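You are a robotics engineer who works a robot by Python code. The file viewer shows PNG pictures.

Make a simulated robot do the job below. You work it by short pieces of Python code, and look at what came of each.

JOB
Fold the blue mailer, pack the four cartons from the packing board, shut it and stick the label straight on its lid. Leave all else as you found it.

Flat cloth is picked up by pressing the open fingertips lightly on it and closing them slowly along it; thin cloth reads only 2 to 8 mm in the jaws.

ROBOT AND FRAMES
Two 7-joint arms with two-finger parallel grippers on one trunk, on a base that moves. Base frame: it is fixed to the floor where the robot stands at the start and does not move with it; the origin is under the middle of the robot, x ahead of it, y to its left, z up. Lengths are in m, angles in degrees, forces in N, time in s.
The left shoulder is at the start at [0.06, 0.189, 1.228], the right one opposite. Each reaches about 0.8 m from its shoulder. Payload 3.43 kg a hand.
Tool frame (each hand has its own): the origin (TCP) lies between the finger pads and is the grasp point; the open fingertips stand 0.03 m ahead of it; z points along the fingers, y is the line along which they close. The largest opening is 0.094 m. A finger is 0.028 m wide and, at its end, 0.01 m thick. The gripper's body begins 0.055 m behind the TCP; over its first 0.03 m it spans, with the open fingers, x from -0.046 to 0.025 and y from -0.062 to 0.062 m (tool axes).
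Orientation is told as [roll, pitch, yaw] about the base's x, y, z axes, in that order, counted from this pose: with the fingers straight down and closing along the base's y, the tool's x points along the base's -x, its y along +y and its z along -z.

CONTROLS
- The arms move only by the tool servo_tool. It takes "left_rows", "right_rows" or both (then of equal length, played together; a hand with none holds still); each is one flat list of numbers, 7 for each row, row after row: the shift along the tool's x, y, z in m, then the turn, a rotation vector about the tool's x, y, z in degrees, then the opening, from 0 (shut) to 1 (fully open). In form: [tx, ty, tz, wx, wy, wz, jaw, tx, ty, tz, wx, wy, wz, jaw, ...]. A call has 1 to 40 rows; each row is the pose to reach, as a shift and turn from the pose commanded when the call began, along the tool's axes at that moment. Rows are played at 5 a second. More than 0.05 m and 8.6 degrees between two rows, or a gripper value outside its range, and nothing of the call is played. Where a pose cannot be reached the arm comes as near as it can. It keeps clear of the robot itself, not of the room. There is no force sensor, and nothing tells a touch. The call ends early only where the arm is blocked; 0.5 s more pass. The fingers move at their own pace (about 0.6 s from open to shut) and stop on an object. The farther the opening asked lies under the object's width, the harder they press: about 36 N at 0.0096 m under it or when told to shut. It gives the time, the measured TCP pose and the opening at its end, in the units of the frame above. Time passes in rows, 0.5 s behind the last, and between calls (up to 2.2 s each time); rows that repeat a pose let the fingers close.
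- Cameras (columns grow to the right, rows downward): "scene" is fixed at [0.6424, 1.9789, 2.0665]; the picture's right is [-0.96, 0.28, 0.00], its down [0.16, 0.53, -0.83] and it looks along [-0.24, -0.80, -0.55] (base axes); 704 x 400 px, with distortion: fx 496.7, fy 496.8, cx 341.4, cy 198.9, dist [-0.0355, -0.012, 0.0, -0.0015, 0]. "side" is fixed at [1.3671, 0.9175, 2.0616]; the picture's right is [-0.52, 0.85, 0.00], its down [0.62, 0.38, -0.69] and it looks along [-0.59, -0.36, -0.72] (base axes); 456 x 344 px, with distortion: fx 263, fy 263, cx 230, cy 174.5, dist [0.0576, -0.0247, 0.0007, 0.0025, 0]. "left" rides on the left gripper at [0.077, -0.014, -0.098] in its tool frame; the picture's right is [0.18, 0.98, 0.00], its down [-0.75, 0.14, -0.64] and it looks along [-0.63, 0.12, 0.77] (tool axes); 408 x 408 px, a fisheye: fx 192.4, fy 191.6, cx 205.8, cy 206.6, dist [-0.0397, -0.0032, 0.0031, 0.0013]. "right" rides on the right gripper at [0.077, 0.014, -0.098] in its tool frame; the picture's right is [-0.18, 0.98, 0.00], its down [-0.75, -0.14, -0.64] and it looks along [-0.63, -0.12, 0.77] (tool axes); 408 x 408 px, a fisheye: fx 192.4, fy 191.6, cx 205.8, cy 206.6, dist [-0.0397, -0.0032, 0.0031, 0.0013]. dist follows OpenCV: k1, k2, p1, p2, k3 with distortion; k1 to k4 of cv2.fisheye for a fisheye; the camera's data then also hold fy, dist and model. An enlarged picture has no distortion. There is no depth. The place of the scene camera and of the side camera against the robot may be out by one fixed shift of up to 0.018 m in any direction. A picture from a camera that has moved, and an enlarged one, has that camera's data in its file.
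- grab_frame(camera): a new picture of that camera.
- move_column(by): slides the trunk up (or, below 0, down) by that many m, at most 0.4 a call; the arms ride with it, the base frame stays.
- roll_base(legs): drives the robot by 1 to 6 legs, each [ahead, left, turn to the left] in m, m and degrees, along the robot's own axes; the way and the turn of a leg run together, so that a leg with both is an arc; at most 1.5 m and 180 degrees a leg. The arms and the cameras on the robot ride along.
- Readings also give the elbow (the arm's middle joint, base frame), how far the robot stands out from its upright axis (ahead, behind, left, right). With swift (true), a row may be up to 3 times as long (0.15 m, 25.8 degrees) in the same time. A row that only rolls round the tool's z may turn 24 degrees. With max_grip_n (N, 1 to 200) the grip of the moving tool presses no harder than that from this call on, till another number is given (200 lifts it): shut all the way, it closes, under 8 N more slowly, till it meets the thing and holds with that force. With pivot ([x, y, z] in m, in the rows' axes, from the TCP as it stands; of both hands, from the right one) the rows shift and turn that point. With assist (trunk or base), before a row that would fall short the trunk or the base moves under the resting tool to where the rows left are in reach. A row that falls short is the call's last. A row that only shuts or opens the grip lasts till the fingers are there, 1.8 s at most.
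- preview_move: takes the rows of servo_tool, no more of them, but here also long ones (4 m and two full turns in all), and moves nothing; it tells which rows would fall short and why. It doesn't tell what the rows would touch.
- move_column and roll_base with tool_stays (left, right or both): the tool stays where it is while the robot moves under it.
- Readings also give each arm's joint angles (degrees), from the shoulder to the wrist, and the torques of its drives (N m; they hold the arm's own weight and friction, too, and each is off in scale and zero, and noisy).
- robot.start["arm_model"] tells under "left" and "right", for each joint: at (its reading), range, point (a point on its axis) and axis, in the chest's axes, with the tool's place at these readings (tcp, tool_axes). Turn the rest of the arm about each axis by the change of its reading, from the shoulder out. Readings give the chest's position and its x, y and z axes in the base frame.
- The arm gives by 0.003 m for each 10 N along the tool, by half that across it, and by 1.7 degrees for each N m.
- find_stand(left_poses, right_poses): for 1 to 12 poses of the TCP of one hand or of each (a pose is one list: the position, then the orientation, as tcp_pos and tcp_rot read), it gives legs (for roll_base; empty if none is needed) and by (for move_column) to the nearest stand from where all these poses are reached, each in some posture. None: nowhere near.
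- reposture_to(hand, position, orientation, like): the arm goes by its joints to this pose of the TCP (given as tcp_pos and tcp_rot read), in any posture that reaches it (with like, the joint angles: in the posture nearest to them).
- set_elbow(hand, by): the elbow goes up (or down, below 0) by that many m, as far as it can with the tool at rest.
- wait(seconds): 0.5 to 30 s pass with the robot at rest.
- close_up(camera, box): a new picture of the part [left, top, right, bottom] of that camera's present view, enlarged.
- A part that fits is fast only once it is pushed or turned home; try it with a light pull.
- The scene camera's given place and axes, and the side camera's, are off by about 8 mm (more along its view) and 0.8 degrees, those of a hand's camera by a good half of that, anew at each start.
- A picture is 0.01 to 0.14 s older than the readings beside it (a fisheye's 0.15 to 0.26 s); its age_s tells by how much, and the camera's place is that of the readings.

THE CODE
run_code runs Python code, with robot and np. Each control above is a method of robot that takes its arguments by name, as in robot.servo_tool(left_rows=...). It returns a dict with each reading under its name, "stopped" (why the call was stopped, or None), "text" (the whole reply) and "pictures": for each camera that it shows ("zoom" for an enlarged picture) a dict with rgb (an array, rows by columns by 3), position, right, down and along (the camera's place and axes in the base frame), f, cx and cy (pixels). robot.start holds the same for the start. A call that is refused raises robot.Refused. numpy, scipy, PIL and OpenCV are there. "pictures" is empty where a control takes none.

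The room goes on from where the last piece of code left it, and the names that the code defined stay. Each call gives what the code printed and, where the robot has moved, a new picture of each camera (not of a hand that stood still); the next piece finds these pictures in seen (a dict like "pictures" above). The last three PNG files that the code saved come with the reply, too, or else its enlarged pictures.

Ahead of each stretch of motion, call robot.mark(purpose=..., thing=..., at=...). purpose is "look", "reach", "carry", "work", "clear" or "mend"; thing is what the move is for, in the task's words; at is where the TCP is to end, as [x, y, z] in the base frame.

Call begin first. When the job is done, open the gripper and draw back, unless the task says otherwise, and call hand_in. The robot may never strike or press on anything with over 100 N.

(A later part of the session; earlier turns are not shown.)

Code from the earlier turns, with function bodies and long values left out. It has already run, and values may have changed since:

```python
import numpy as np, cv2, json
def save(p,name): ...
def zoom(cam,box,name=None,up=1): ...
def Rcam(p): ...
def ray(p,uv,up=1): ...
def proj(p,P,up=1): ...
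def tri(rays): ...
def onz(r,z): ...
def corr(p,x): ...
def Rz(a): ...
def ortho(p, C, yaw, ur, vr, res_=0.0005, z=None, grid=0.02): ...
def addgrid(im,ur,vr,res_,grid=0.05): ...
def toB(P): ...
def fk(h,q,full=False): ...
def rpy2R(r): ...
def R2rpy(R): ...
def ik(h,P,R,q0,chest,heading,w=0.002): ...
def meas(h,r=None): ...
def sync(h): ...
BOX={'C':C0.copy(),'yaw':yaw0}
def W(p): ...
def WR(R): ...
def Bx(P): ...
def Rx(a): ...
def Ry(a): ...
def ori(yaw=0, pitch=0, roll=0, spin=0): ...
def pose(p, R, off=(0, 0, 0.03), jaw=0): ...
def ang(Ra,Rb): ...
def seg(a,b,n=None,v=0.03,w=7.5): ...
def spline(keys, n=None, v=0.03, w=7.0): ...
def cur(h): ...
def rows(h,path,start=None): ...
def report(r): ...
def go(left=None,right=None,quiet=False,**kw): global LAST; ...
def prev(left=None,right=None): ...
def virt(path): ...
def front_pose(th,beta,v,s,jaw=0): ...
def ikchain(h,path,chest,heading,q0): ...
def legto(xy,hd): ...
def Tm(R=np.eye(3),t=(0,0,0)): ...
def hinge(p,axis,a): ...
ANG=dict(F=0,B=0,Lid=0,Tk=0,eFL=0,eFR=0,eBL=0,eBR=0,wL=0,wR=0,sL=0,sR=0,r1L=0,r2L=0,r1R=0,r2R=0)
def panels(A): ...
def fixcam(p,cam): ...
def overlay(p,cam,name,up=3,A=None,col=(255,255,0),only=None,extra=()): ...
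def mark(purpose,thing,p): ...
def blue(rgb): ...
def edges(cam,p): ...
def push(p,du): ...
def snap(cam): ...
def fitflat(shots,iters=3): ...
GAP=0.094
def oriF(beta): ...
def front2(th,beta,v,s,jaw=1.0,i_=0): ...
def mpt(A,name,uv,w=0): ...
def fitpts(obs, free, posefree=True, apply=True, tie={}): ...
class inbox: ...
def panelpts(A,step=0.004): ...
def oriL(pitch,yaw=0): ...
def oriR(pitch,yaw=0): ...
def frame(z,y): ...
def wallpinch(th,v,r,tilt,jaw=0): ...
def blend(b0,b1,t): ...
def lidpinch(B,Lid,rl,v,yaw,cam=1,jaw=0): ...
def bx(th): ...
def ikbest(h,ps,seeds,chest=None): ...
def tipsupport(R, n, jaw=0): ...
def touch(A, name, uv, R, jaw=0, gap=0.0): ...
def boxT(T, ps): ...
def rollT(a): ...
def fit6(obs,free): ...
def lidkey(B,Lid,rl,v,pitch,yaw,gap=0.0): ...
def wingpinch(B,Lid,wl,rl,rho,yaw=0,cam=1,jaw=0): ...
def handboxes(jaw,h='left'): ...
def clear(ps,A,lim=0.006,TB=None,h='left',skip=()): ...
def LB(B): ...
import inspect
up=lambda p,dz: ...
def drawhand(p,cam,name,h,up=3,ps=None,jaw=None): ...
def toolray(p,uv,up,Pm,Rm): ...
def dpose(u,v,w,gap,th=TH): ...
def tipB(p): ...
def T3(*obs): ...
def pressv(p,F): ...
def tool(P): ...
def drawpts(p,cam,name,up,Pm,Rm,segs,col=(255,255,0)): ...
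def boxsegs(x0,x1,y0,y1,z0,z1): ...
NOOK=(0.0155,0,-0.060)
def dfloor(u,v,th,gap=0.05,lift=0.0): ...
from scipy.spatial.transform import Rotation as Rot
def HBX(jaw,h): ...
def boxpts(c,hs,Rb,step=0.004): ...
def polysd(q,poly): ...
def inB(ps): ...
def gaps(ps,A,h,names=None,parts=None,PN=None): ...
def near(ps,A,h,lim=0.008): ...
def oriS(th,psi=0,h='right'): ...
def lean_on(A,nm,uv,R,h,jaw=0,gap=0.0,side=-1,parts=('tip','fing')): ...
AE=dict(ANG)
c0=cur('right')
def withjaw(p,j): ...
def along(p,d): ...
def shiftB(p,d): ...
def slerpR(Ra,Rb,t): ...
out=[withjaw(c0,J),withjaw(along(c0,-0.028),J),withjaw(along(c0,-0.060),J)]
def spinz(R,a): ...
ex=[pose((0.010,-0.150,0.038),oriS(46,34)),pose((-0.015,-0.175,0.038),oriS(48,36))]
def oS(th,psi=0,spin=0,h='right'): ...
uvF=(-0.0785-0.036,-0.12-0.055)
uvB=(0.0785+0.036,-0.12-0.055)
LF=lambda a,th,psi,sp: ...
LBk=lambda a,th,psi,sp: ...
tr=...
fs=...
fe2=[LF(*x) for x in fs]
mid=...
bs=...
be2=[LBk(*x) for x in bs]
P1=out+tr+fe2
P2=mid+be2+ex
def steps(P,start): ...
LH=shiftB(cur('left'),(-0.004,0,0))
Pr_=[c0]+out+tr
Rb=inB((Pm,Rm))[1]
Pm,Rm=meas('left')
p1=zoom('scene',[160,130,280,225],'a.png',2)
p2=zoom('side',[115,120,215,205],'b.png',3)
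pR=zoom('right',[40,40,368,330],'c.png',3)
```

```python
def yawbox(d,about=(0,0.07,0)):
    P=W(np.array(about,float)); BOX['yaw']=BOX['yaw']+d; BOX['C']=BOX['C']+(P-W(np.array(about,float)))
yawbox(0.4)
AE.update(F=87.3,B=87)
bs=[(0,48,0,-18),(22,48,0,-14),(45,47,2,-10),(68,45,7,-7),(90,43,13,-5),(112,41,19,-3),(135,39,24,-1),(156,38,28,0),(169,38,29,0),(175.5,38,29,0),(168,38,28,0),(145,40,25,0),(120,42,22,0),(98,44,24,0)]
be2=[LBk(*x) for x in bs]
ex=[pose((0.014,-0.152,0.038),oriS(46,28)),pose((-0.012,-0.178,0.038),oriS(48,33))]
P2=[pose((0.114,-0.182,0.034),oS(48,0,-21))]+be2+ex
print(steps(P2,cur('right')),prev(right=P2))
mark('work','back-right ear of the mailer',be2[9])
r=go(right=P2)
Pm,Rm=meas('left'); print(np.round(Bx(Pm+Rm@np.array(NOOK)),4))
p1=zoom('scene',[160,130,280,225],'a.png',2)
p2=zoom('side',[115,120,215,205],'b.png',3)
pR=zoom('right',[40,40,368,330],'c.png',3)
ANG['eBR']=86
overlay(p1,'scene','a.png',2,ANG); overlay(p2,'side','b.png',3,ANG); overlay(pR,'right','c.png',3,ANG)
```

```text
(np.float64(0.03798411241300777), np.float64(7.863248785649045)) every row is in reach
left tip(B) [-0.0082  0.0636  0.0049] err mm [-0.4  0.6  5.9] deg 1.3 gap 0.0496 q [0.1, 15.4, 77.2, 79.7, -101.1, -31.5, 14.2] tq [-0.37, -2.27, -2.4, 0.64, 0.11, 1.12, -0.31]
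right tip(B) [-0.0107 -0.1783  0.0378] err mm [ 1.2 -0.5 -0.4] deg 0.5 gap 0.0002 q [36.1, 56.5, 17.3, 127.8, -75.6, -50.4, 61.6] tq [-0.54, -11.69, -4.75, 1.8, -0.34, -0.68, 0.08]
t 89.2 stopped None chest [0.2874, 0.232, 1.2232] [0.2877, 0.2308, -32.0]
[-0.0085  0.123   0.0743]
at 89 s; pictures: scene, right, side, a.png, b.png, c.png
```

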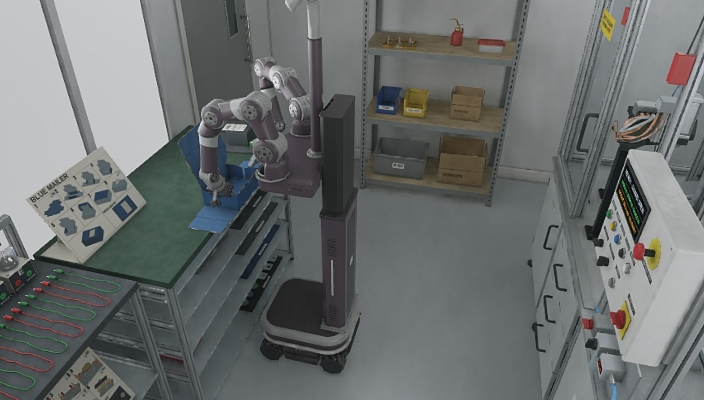

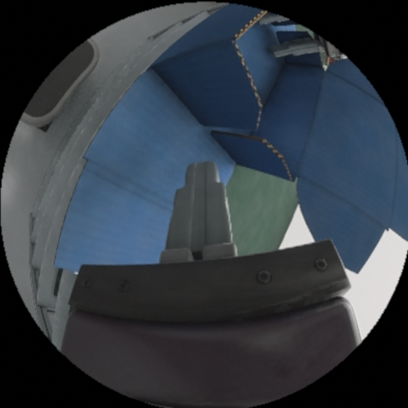

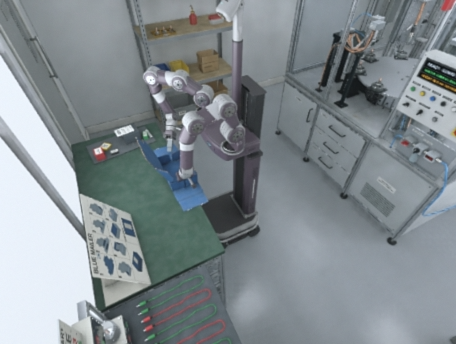

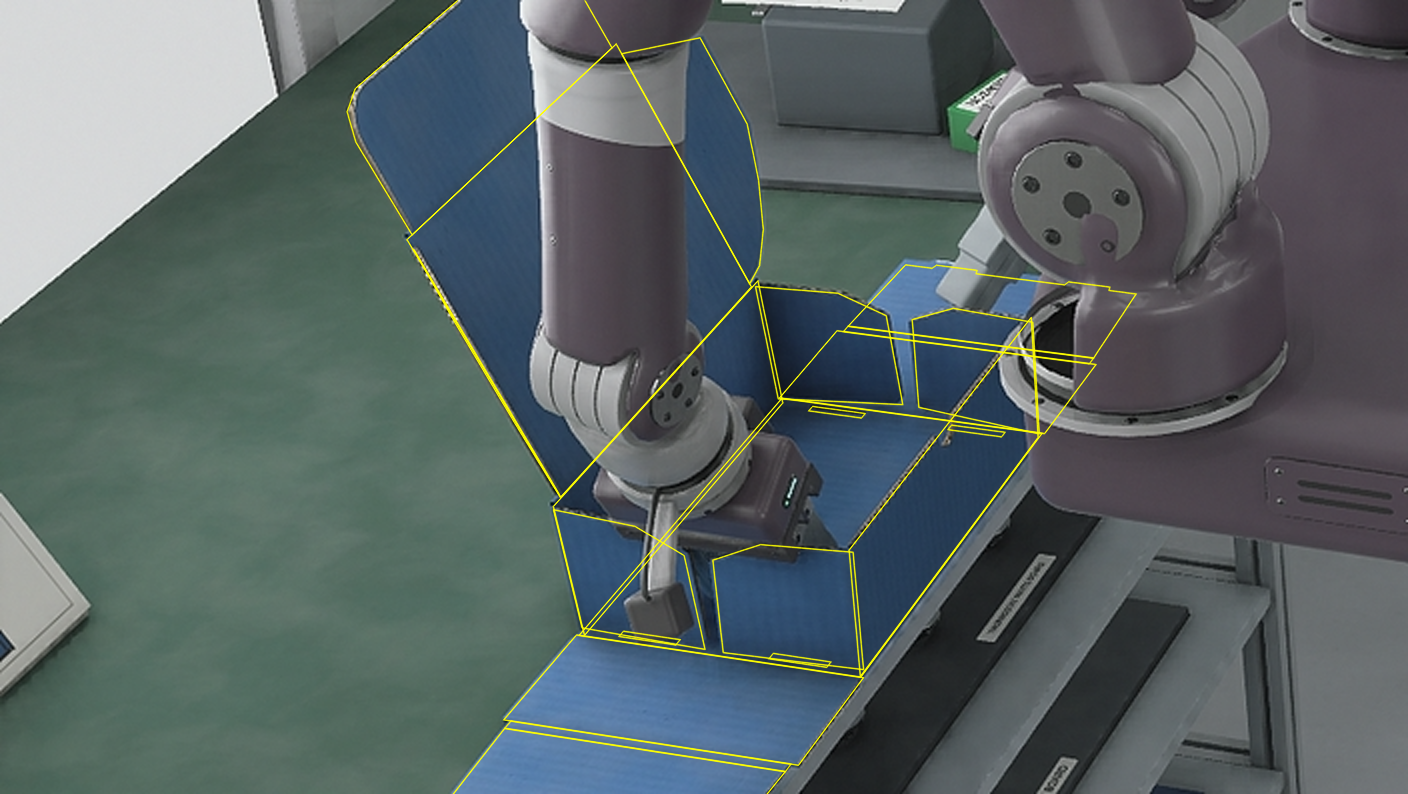

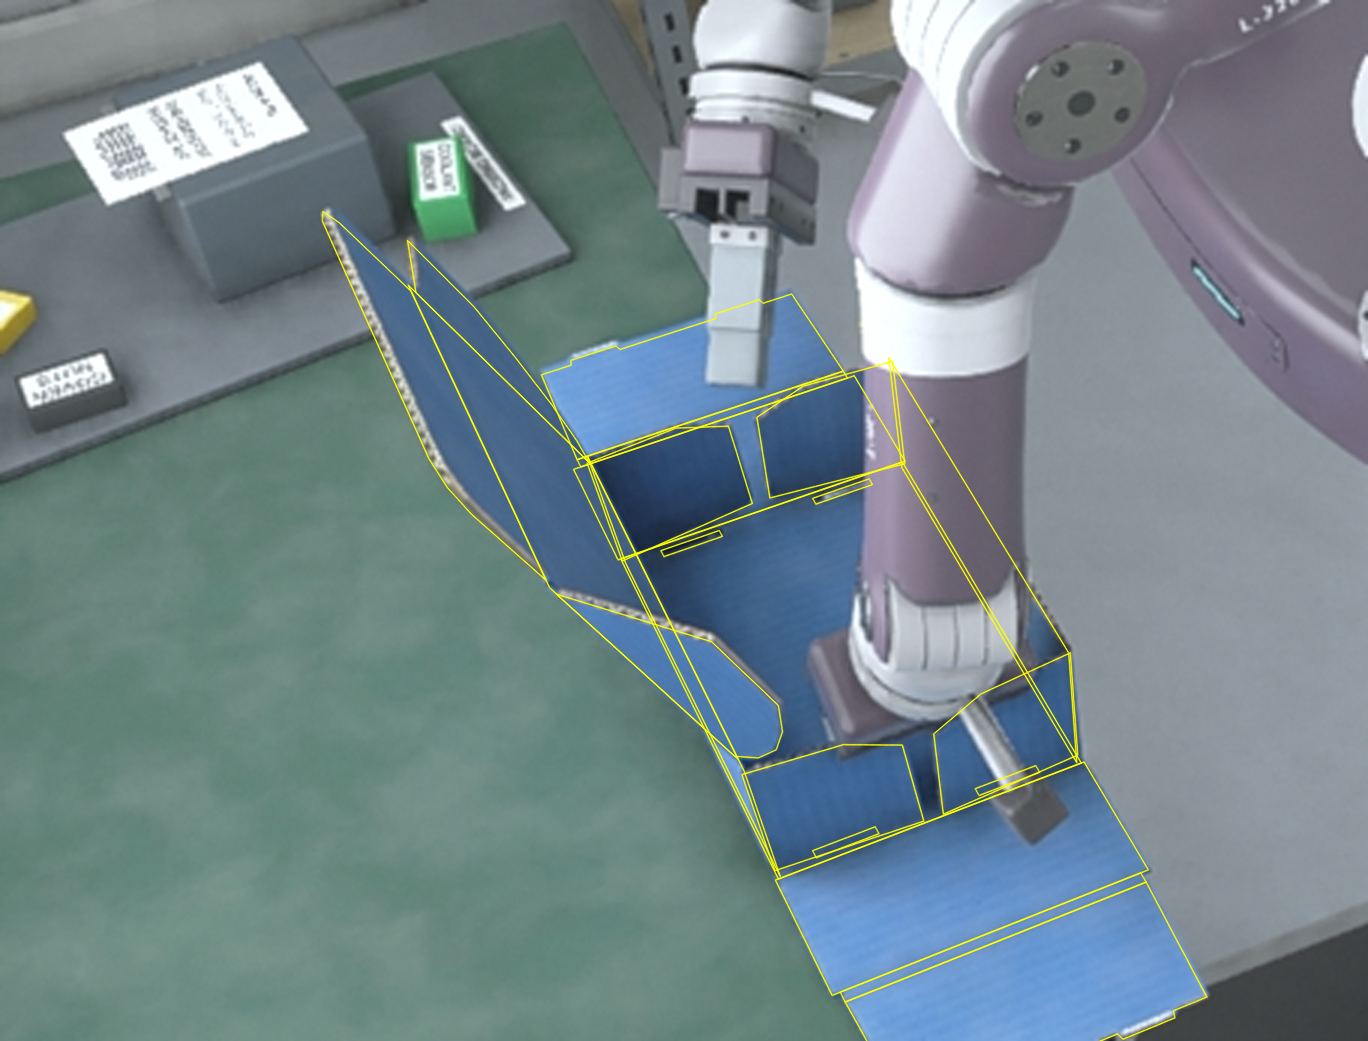

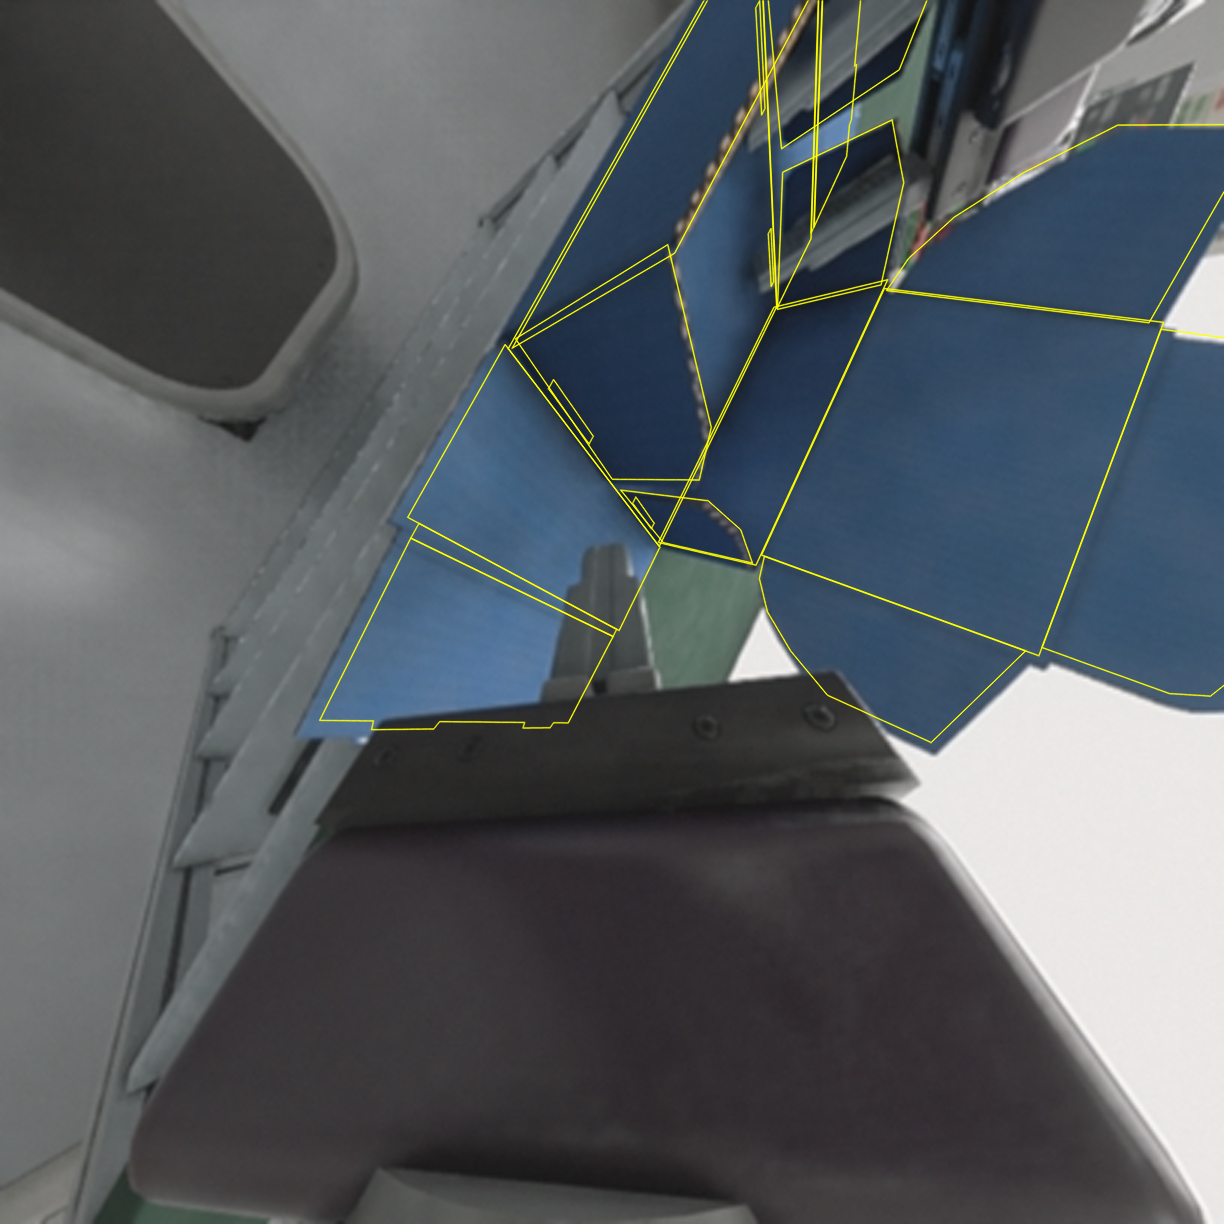

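```python
def mingap(ps,A,h,names,parts=('tip','fing'),PN=None):
    g=gaps(ps,A,h,names,parts,PN); return min(g.values()) if g else 0.03
def under(A,nm,names,uv,R,h,jaw=0,gap=0.0,t0=0.07):
    PN=panels(A); T=PN[nm][1]; c=T[:3,:3]@np.array([uv[0],uv[1],-0.0015])+T[:3,3]; n=-T[:3,2]; t=t0
    for _ in range(40):
        ps=pose(c+n*t,R,jaw=jaw); d=mingap(ps,A,h,names,PN=PN)
        if abs(d-gap)<1e-4: break
        t-=(d-gap)
    return ps
def vpose(s,r,th,gap,h='right',u=0.0,m=0.001,A0=None):
    S='R' if h=='right' else 'L'; sg=-1 if h=='right' else 1
    A=dict(A0 or ANG); A['s'+S]=s; A['r1'+S]=r/2; A['r2'+S]=r/2; PN=panels(A); R=oriS(th,0,h)
    T=PN['r'+S][1]; c=T[:3,:3]@np.array([0,sg*0.20375,-0.0015])+T[:3,3]
    n1=-PN['s'+S][1][:3,2]; n2=-PN['i'+S][1][:3,2]
    # pad corners of the two tips against the two outer faces
    yv=R[:,1]*(-sg); 
    p1_=PN['s'+S][1][:3,:3]@np.array([0,sg*0.18,-0.003])+PN['s'+S][1][:3,3]
    p2_=PN['i'+S][1][:3,:3]@np.array([0,sg*0.24,-0.003])+PN['i'+S][1][:3,3]
    M=np.array([n1[1:],n2[1:]]); b=np.array([n1@(p1_+yv*gap/2)+m,n2@(p2_-yv*gap/2)])
    t=np.linalg.solve(M,b)
    return pose((u,t[0],t[1]),R,jaw=gap/GAP),A
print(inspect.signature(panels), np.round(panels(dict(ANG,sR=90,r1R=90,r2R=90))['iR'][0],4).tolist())
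rs=[(0,-0.071,0.186,55,40),(14,-0.070,0.187,55,39),(28,-0.065,0.188,55,35),(42,-0.052,0.188,55,29),(55,-0.035,0.188,56,22),(67,-0.018,0.188,56,15),(77,-0.006,0.188,57,8)]
RA=[]
for s,u,q,th,psi in rs:
    A=dict(ANG,sR=s); ps=under(A,'sR',['sR','rR','iR'],(u,-q),oriS(th,psi),'right'); RA.append(ps); print(s,tipB(ps),near(ps,A,'right',0.012))
for x in ((86,70,55,0.034),(88,85,47.5,0.040),(88.5,100,40,0.044),(89,115,32.5,0.045),(89,130,25,0.045),(89,143,18.5,0.042),(89,155,12.5,0.034),(89,165,7.5,0.026),(89,173,3.5,0.018)):
    ps,A=vpose(*x); print(x,tipB(ps),near(ps,A,'right',0.008))
```

```text
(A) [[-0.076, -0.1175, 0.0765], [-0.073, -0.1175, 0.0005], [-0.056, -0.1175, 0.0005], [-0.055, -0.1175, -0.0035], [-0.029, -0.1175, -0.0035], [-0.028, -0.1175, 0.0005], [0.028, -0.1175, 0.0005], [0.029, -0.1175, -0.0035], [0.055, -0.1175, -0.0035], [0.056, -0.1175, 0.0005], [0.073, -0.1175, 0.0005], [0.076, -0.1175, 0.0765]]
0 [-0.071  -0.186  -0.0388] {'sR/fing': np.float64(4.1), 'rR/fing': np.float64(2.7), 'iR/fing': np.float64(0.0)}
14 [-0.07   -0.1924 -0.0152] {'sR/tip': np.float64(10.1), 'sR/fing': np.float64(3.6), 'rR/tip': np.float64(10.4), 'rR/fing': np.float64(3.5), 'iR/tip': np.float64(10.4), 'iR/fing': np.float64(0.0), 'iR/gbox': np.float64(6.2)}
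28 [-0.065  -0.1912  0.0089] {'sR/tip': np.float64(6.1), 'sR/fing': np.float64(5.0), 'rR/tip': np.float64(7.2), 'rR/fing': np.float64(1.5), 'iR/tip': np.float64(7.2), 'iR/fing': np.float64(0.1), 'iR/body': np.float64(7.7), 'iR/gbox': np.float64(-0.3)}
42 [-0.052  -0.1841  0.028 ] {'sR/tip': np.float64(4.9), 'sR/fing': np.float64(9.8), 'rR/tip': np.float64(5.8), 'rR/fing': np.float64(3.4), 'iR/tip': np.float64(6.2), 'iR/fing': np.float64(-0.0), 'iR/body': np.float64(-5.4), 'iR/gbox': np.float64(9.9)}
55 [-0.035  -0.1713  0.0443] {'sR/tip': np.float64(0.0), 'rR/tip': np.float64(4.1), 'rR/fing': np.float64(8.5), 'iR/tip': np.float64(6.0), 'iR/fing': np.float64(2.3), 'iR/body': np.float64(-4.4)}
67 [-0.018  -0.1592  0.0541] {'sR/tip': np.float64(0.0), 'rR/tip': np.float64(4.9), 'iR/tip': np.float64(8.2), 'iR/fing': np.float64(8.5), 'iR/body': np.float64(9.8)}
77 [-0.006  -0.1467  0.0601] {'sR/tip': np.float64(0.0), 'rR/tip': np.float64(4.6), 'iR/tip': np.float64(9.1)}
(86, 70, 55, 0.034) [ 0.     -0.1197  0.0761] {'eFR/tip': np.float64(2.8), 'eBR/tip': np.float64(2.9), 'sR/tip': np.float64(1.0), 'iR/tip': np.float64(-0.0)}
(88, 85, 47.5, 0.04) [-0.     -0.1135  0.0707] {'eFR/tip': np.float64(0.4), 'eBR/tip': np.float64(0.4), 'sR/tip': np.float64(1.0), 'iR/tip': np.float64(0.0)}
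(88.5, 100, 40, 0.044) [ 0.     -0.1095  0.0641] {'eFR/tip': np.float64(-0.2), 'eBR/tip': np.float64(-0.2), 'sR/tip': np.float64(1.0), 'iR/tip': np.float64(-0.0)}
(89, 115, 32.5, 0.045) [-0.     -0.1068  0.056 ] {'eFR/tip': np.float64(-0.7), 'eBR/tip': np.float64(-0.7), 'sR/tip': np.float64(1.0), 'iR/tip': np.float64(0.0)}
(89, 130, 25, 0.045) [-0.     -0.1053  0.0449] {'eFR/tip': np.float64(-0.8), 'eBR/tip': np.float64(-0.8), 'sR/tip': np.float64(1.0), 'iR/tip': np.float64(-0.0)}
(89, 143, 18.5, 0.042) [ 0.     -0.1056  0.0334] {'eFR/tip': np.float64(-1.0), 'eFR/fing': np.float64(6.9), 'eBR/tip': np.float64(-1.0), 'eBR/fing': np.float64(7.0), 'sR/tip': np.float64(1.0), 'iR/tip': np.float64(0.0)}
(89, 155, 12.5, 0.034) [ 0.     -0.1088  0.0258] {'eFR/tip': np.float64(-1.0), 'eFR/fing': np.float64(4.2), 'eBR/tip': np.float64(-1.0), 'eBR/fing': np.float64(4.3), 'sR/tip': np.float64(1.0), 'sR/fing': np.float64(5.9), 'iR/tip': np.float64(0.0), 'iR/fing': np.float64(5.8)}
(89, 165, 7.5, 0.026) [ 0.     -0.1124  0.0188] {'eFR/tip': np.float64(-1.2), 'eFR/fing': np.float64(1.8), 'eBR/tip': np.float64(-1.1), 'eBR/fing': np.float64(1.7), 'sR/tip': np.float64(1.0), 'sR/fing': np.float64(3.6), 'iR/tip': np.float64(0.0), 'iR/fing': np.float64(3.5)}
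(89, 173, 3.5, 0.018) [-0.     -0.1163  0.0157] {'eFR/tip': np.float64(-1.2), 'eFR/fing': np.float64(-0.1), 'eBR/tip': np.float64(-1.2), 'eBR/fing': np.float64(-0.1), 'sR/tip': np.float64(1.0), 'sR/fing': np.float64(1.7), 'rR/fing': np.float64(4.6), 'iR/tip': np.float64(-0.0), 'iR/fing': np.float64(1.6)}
at 89 s; pictures: none, as the robot has not moved
```

```python
rs=[(0,-0.073,0.184,57,43),(8,-0.073,0.185,59,43),(18,-0.072,0.186,62,43),(29,-0.069,0.187,65,40),(41,-0.060,0.188,67,34),(53,-0.046,0.188,67,27),(64,-0.028,0.188,65,19),(73,-0.013,0.188,62,11),(80,-0.003,0.189,60,4)]
RA=[]
for s,u,q,th,psi in rs:
    A=dict(ANG,sR=s); ps=under(A,'sR',['sR','rR','iR'],(u,-q),oriS(th,psi),'right'); RA.append(ps); print(s,tipB(ps),{k:float(v) for k,v in near(ps,A,'right',0.012).items()})
preS=shiftB(RA[0],(0,0,-0.004))
ap=spline([cur('right'),pose((-0.045,-0.195,0.034),oriS(50,37)),pose((-0.090,-0.210,0.018),oriS(53,41)),pose((-0.108,-0.212,-0.012),oriS(55,43)),pose((-0.096,-0.200,-0.036),oriS(57,43)),preS],v=0.032)
for p in ap: print(tipB(p),{k:float(v) for k,v in near(p,ANG,'right',0.012).items()})
VS=[(86,70,55,0.034),(88,85,47.5,0.040),(88.5,100,40,0.044),(89,115,32.5,0.045),(89,130,25,0.045),(89,143,18.5,0.042),(89,155,12.5,0.034),(89,165,7.5,0.026),(89,173,3.5,0.018)]
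VP_=[vpose(*x)[0] for x in VS]
v0=[pose((0,-0.1365,0.0675),oriS(58,0),jaw=0.008/GAP),vpose(84,52,57,0.022)[0]]
print([tipB(p) for p in v0])
ALLP=ap+RA[1:]+v0+VP_
print(len(ALLP),steps(ALLP,cur('right')),prev(right=ALLP))
```

```text
0 [-0.073  -0.184  -0.0338] {'sR/tip': 8.6, 'sR/fing': 1.1, 'rR/tip': 8.5, 'rR/fing': 0.0, 'iR/tip': 8.5, 'iR/fing': 0.0}
8 [-0.073  -0.1882 -0.0199] {'sR/tip': 7.9, 'sR/fing': 1.9, 'rR/tip': 7.7, 'rR/fing': 1.1, 'iR/tip': 7.5, 'iR/fing': -0.0}
18 [-0.072  -0.1894 -0.0018] {'sR/tip': 6.0, 'sR/fing': 6.1, 'rR/tip': 7.0, 'rR/fing': 3.9, 'iR/tip': 6.7, 'iR/fing': 0.0}
29 [-0.069  -0.1861  0.0168] {'sR/tip': 0.5, 'sR/fing': 9.1, 'rR/tip': 3.9, 'rR/fing': 6.2, 'iR/tip': 4.9, 'iR/fing': 0.0, 'iR/gbox': 10.4}
41 [-0.06   -0.1815  0.0304] {'sR/tip': 0.0, 'sR/fing': 9.2, 'rR/tip': 3.9, 'rR/fing': 5.6, 'iR/tip': 6.2, 'iR/fing': 2.1, 'iR/body': 5.9}
53 [-0.046  -0.173   0.0425] {'sR/tip': 0.0, 'rR/tip': 5.3, 'rR/fing': 9.1, 'iR/tip': 8.3, 'iR/fing': 5.7, 'iR/body': 8.4}
64 [-0.028  -0.1622  0.052 ] {'sR/tip': -0.0, 'rR/tip': 5.3, 'iR/tip': 9.3, 'iR/fing': 10.7}
73 [-0.013  -0.1515  0.0581] {'sR/tip': -0.0, 'rR/tip': 4.8, 'iR/tip': 9.4}
80 [-0.003  -0.1421  0.0626] {'eFR/tip': 11.4, 'sR/tip': 0.0, 'rR/tip': 3.7, 'iR/tip': 8.6}
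[-0.0346 -0.19    0.0358] {}
[-0.0577 -0.2002  0.0313] {}
[-0.0818 -0.2079  0.023 ] {}
[-0.0996 -0.2119  0.0076] {}
[-0.1077 -0.2109 -0.0166] {}
[-0.0951 -0.1993 -0.0362] {}
[-0.073  -0.184  -0.0378] {'sR/fing': 4.5, 'rR/fing': 3.4, 'iR/fing': 2.8}
[array([ 0.    , -0.1365,  0.0675]), array([-0.    , -0.1269,  0.0823])]
26 (np.float64(0.027592822773498848), np.float64(8.543147718679686)) every row is in reach
at 89 s; pictures: scene, side
```

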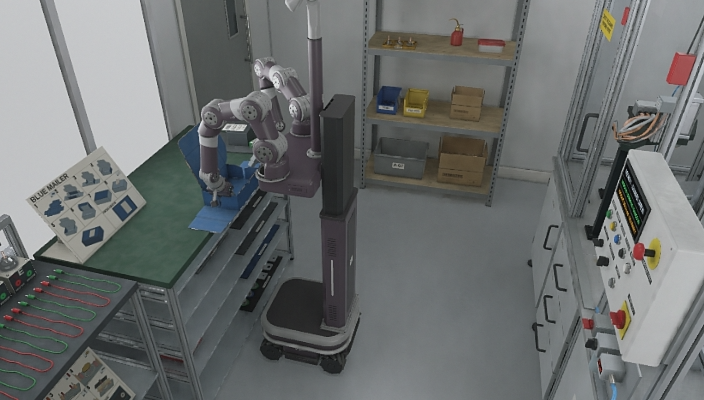

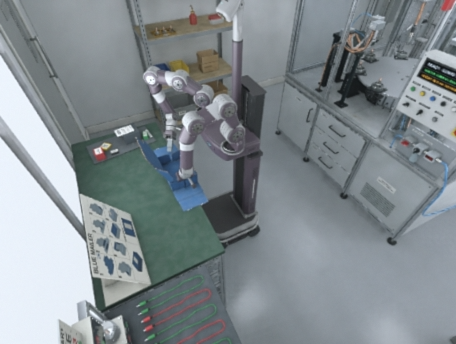

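```python
pR=zoom('right',[10,150,130,350],'c.png',3)
p3=zoom('scene',[190,150,290,270],'a.png',2)
```

```text
at 89 s; pictures: c.png, a.png
```

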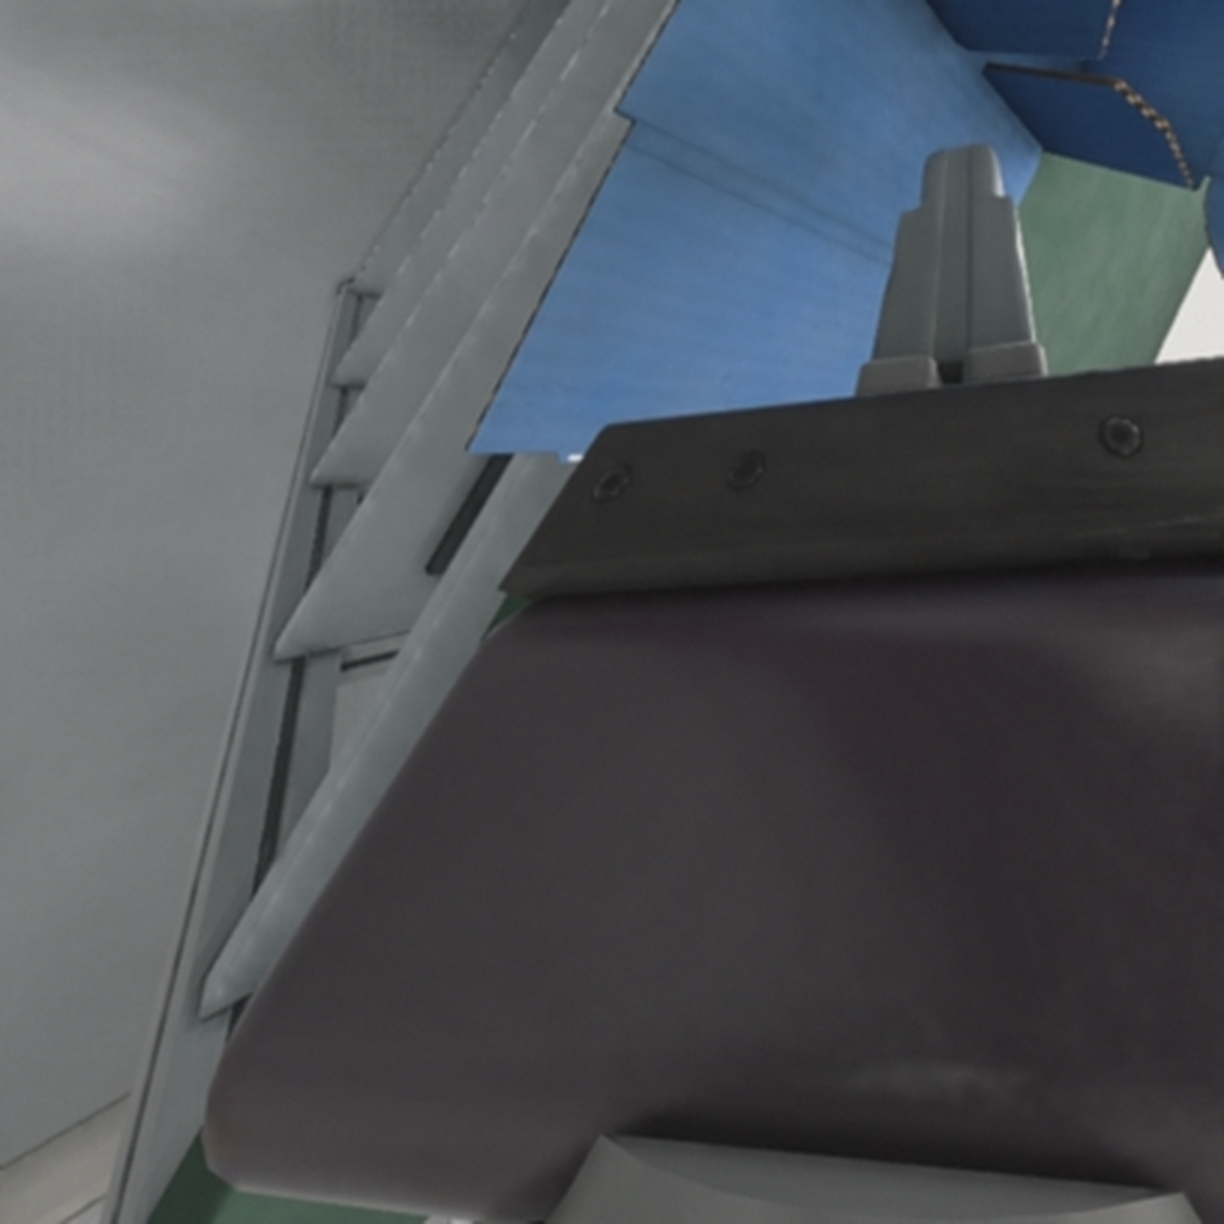

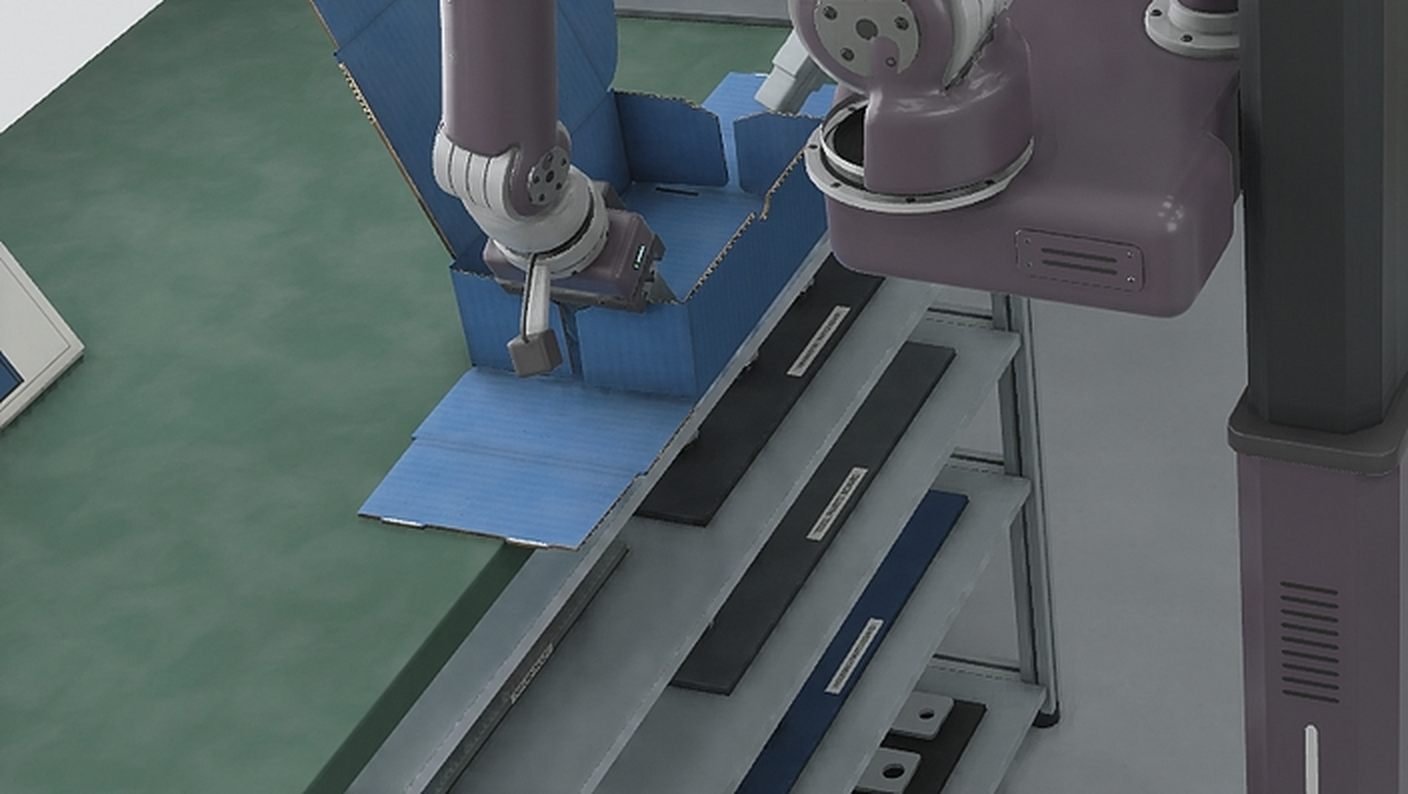

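```python
pRf=fixcam(pR,'right'); p3f=fixcam(p3,'scene')
o1,d1=ray(p3f,(420,790),2); _,d2=ray(p3f,(690,440),2); n=np.cross(d1,d2)
o,d=ray(pRf,(300,815),3); P=o+d*((o1-o)@n)/(d@n); print('shelf edge',np.round(Bx(P),3))
print('bench edge',np.round(Bx(onz(ray(p3f,(400,675),2),0.861)),4))
assert Bx(P)[2]<-0.075 or Bx(P)[0]>-0.045
mark('reach','right side wall of the mailer',ap[-1])
r=go(right=ap)
p1=zoom('scene',[160,130,280,225],'a.png',2)
pR=zoom('right',[40,40,368,330],'c.png',3)
overlay(pR,'right','c.png',3,ANG)
```

```text
shelf edge [-0.042 -0.493 -0.087]
bench edge [-0.0243  0.4123 -0.0028]
left tip(B) [-0.0084  0.0635  0.0048] err mm [-0.6  0.5  5.8] deg 1.3 gap 0.0497 q [0.1, 15.4, 77.2, 79.7, -101.1, -31.4, 14.3] tq [-0.31, -1.81, -2.25, 0.79, -0.06, 0.37, -0.27]
right tip(B) [-0.0738 -0.1838 -0.0378] err mm [-0.8  0.2 -0.1] deg 0.1 gap 0.0002 q [59.0, 77.2, 26.6, 114.3, -80.2, -54.4, 43.6] tq [0.16, -10.64, -2.03, 3.58, -0.63, -0.62, 0.01]
t 91.0 stopped None chest [0.2872, 0.2322, 1.2233] [0.2876, 0.2308, -32.0]
at 91 s; pictures: scene, right, side, a.png, c.png
```

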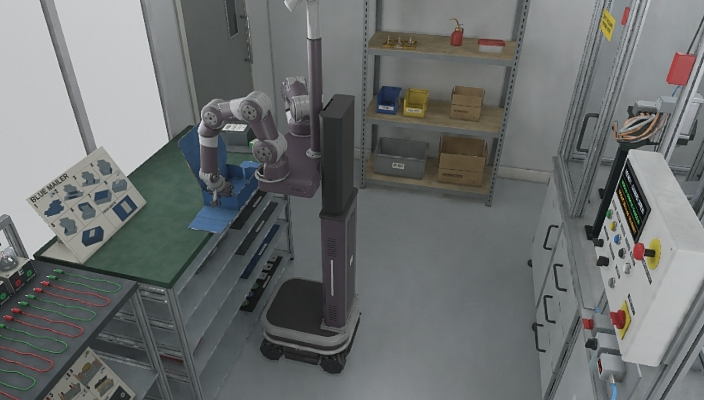

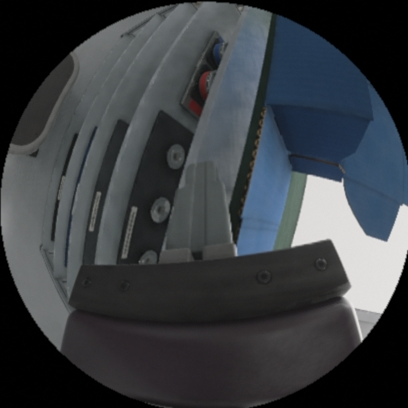

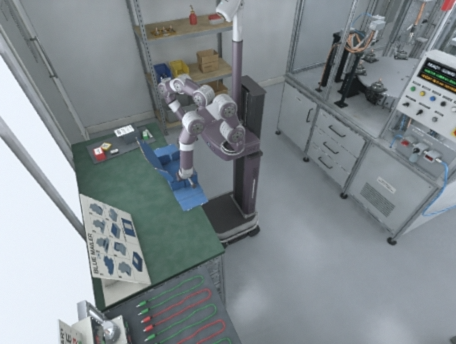

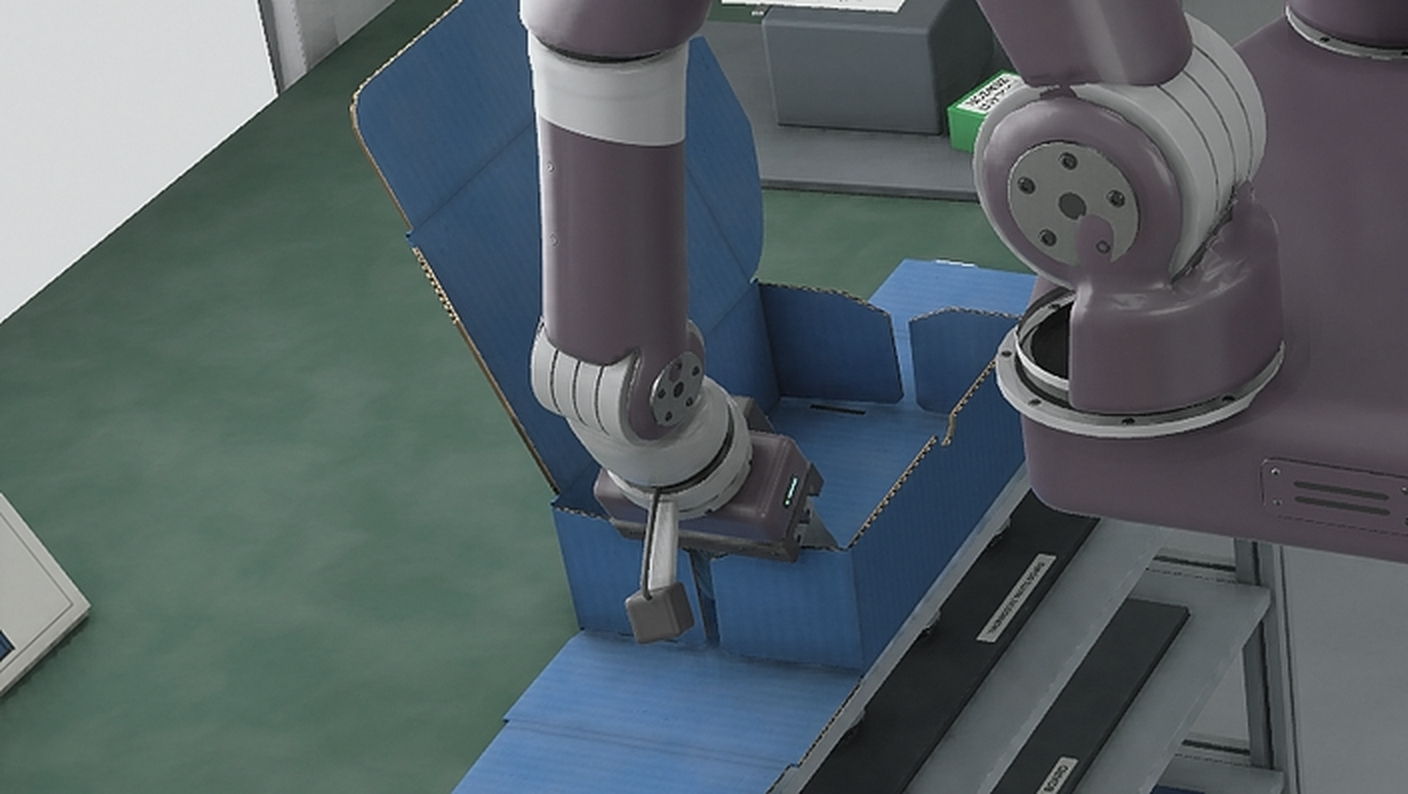

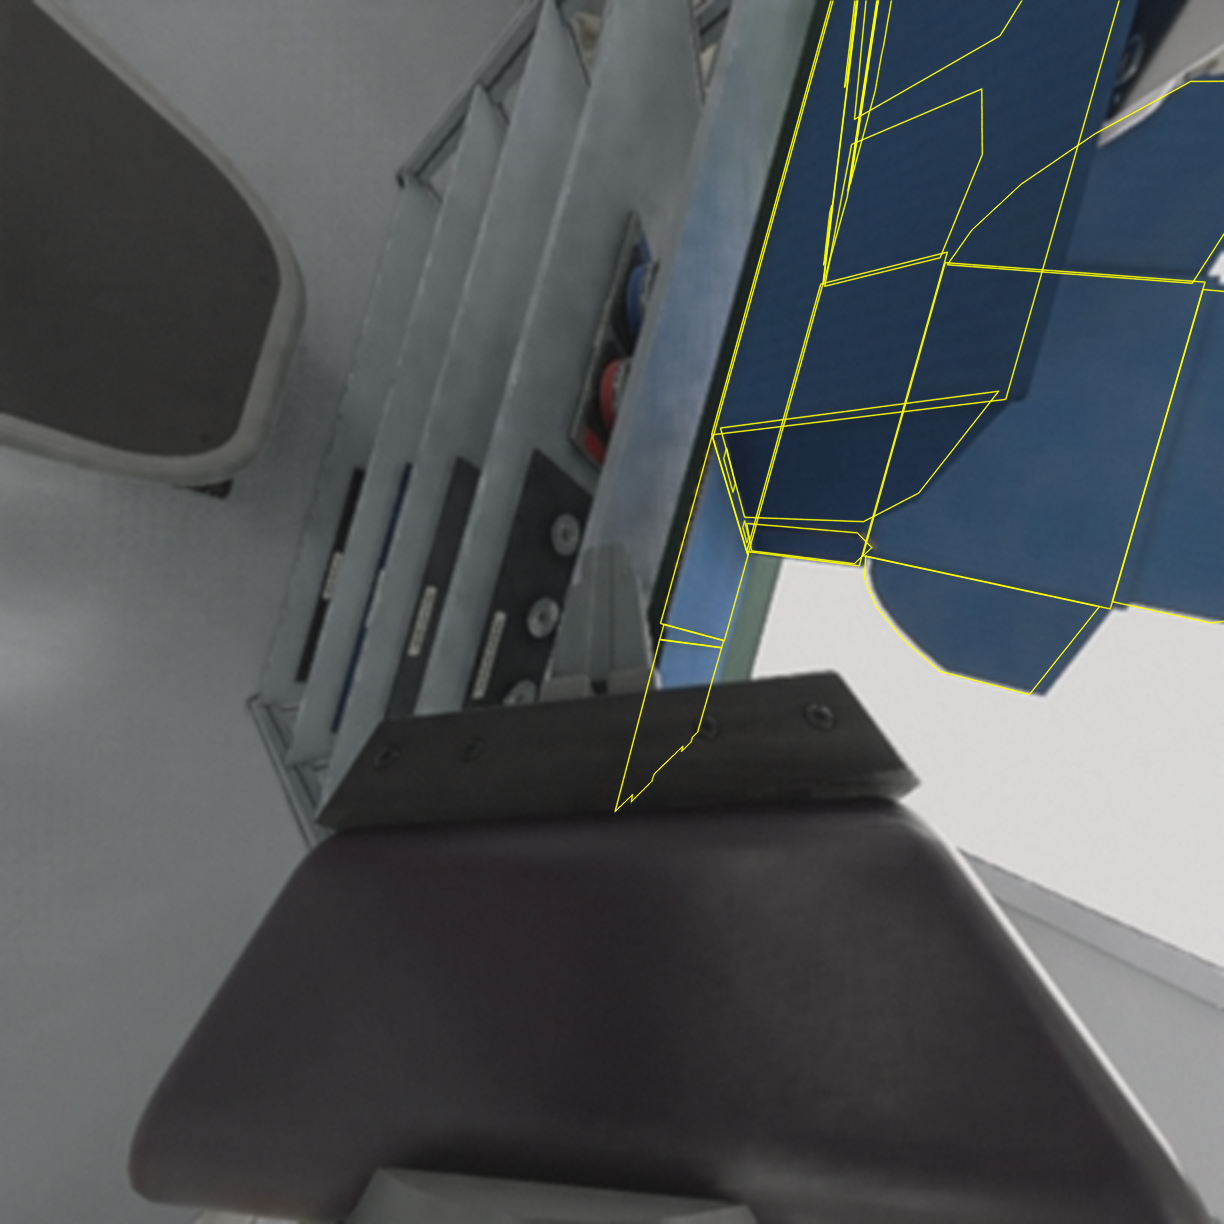

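```python
P=RA[1:]+v0+VP_[:2]
mark('work','right side wall of the mailer',P[-1])
r=go(right=P)
Pm,Rm=meas('left'); print(np.round(Bx(Pm+Rm@np.array(NOOK)),4))
A=dict(ANG,sR=88,r1R=42.5,r2R=42.5)
p1=zoom('scene',[190,130,270,200],'a.png',2)
p2=zoom('side',[140,125,205,180],'b.png',3)
pR=zoom('right',[60,20,368,300],'c.png',3)
overlay(pR,'right','c.png',3,A,only=['sR','rR','iR','F','B'])
overlay(p1,'scene','a.png',2,A,only=['sR','rR','iR','base']); overlay(p2,'side','b.png',3,A,only=['sR','rR','iR','base'])
```

```text
left tip(B) [-0.0062  0.0674  0.0073] err mm [1.8 4.3 8.3] deg 1.4 gap 0.0501 q [1.1, 15.5, 76.3, 80.3, -102.7, -31.7, 14.6] tq [-7.06, -0.72, -0.79, 1.9, 0.62, -1.54, -0.28]
right tip(B) [ 0.0035 -0.1242  0.074 ] err mm [  3.5 -10.8   3.2] deg 0.8 gap 0.0373 q [19.1, 52.9, 7.6, 121.0, -109.6, -47.1, 87.8] tq [-7.73, -8.38, -1.6, 4.12, 0.42, -4.11, 0.3]
t 93.8 stopped None chest [0.2868, 0.2305, 1.2238] [0.2876, 0.2306, -32.0]
[-0.0059  0.1266  0.0769]
at 94 s; pictures: scene, right, side, c.png, a.png, b.png
```

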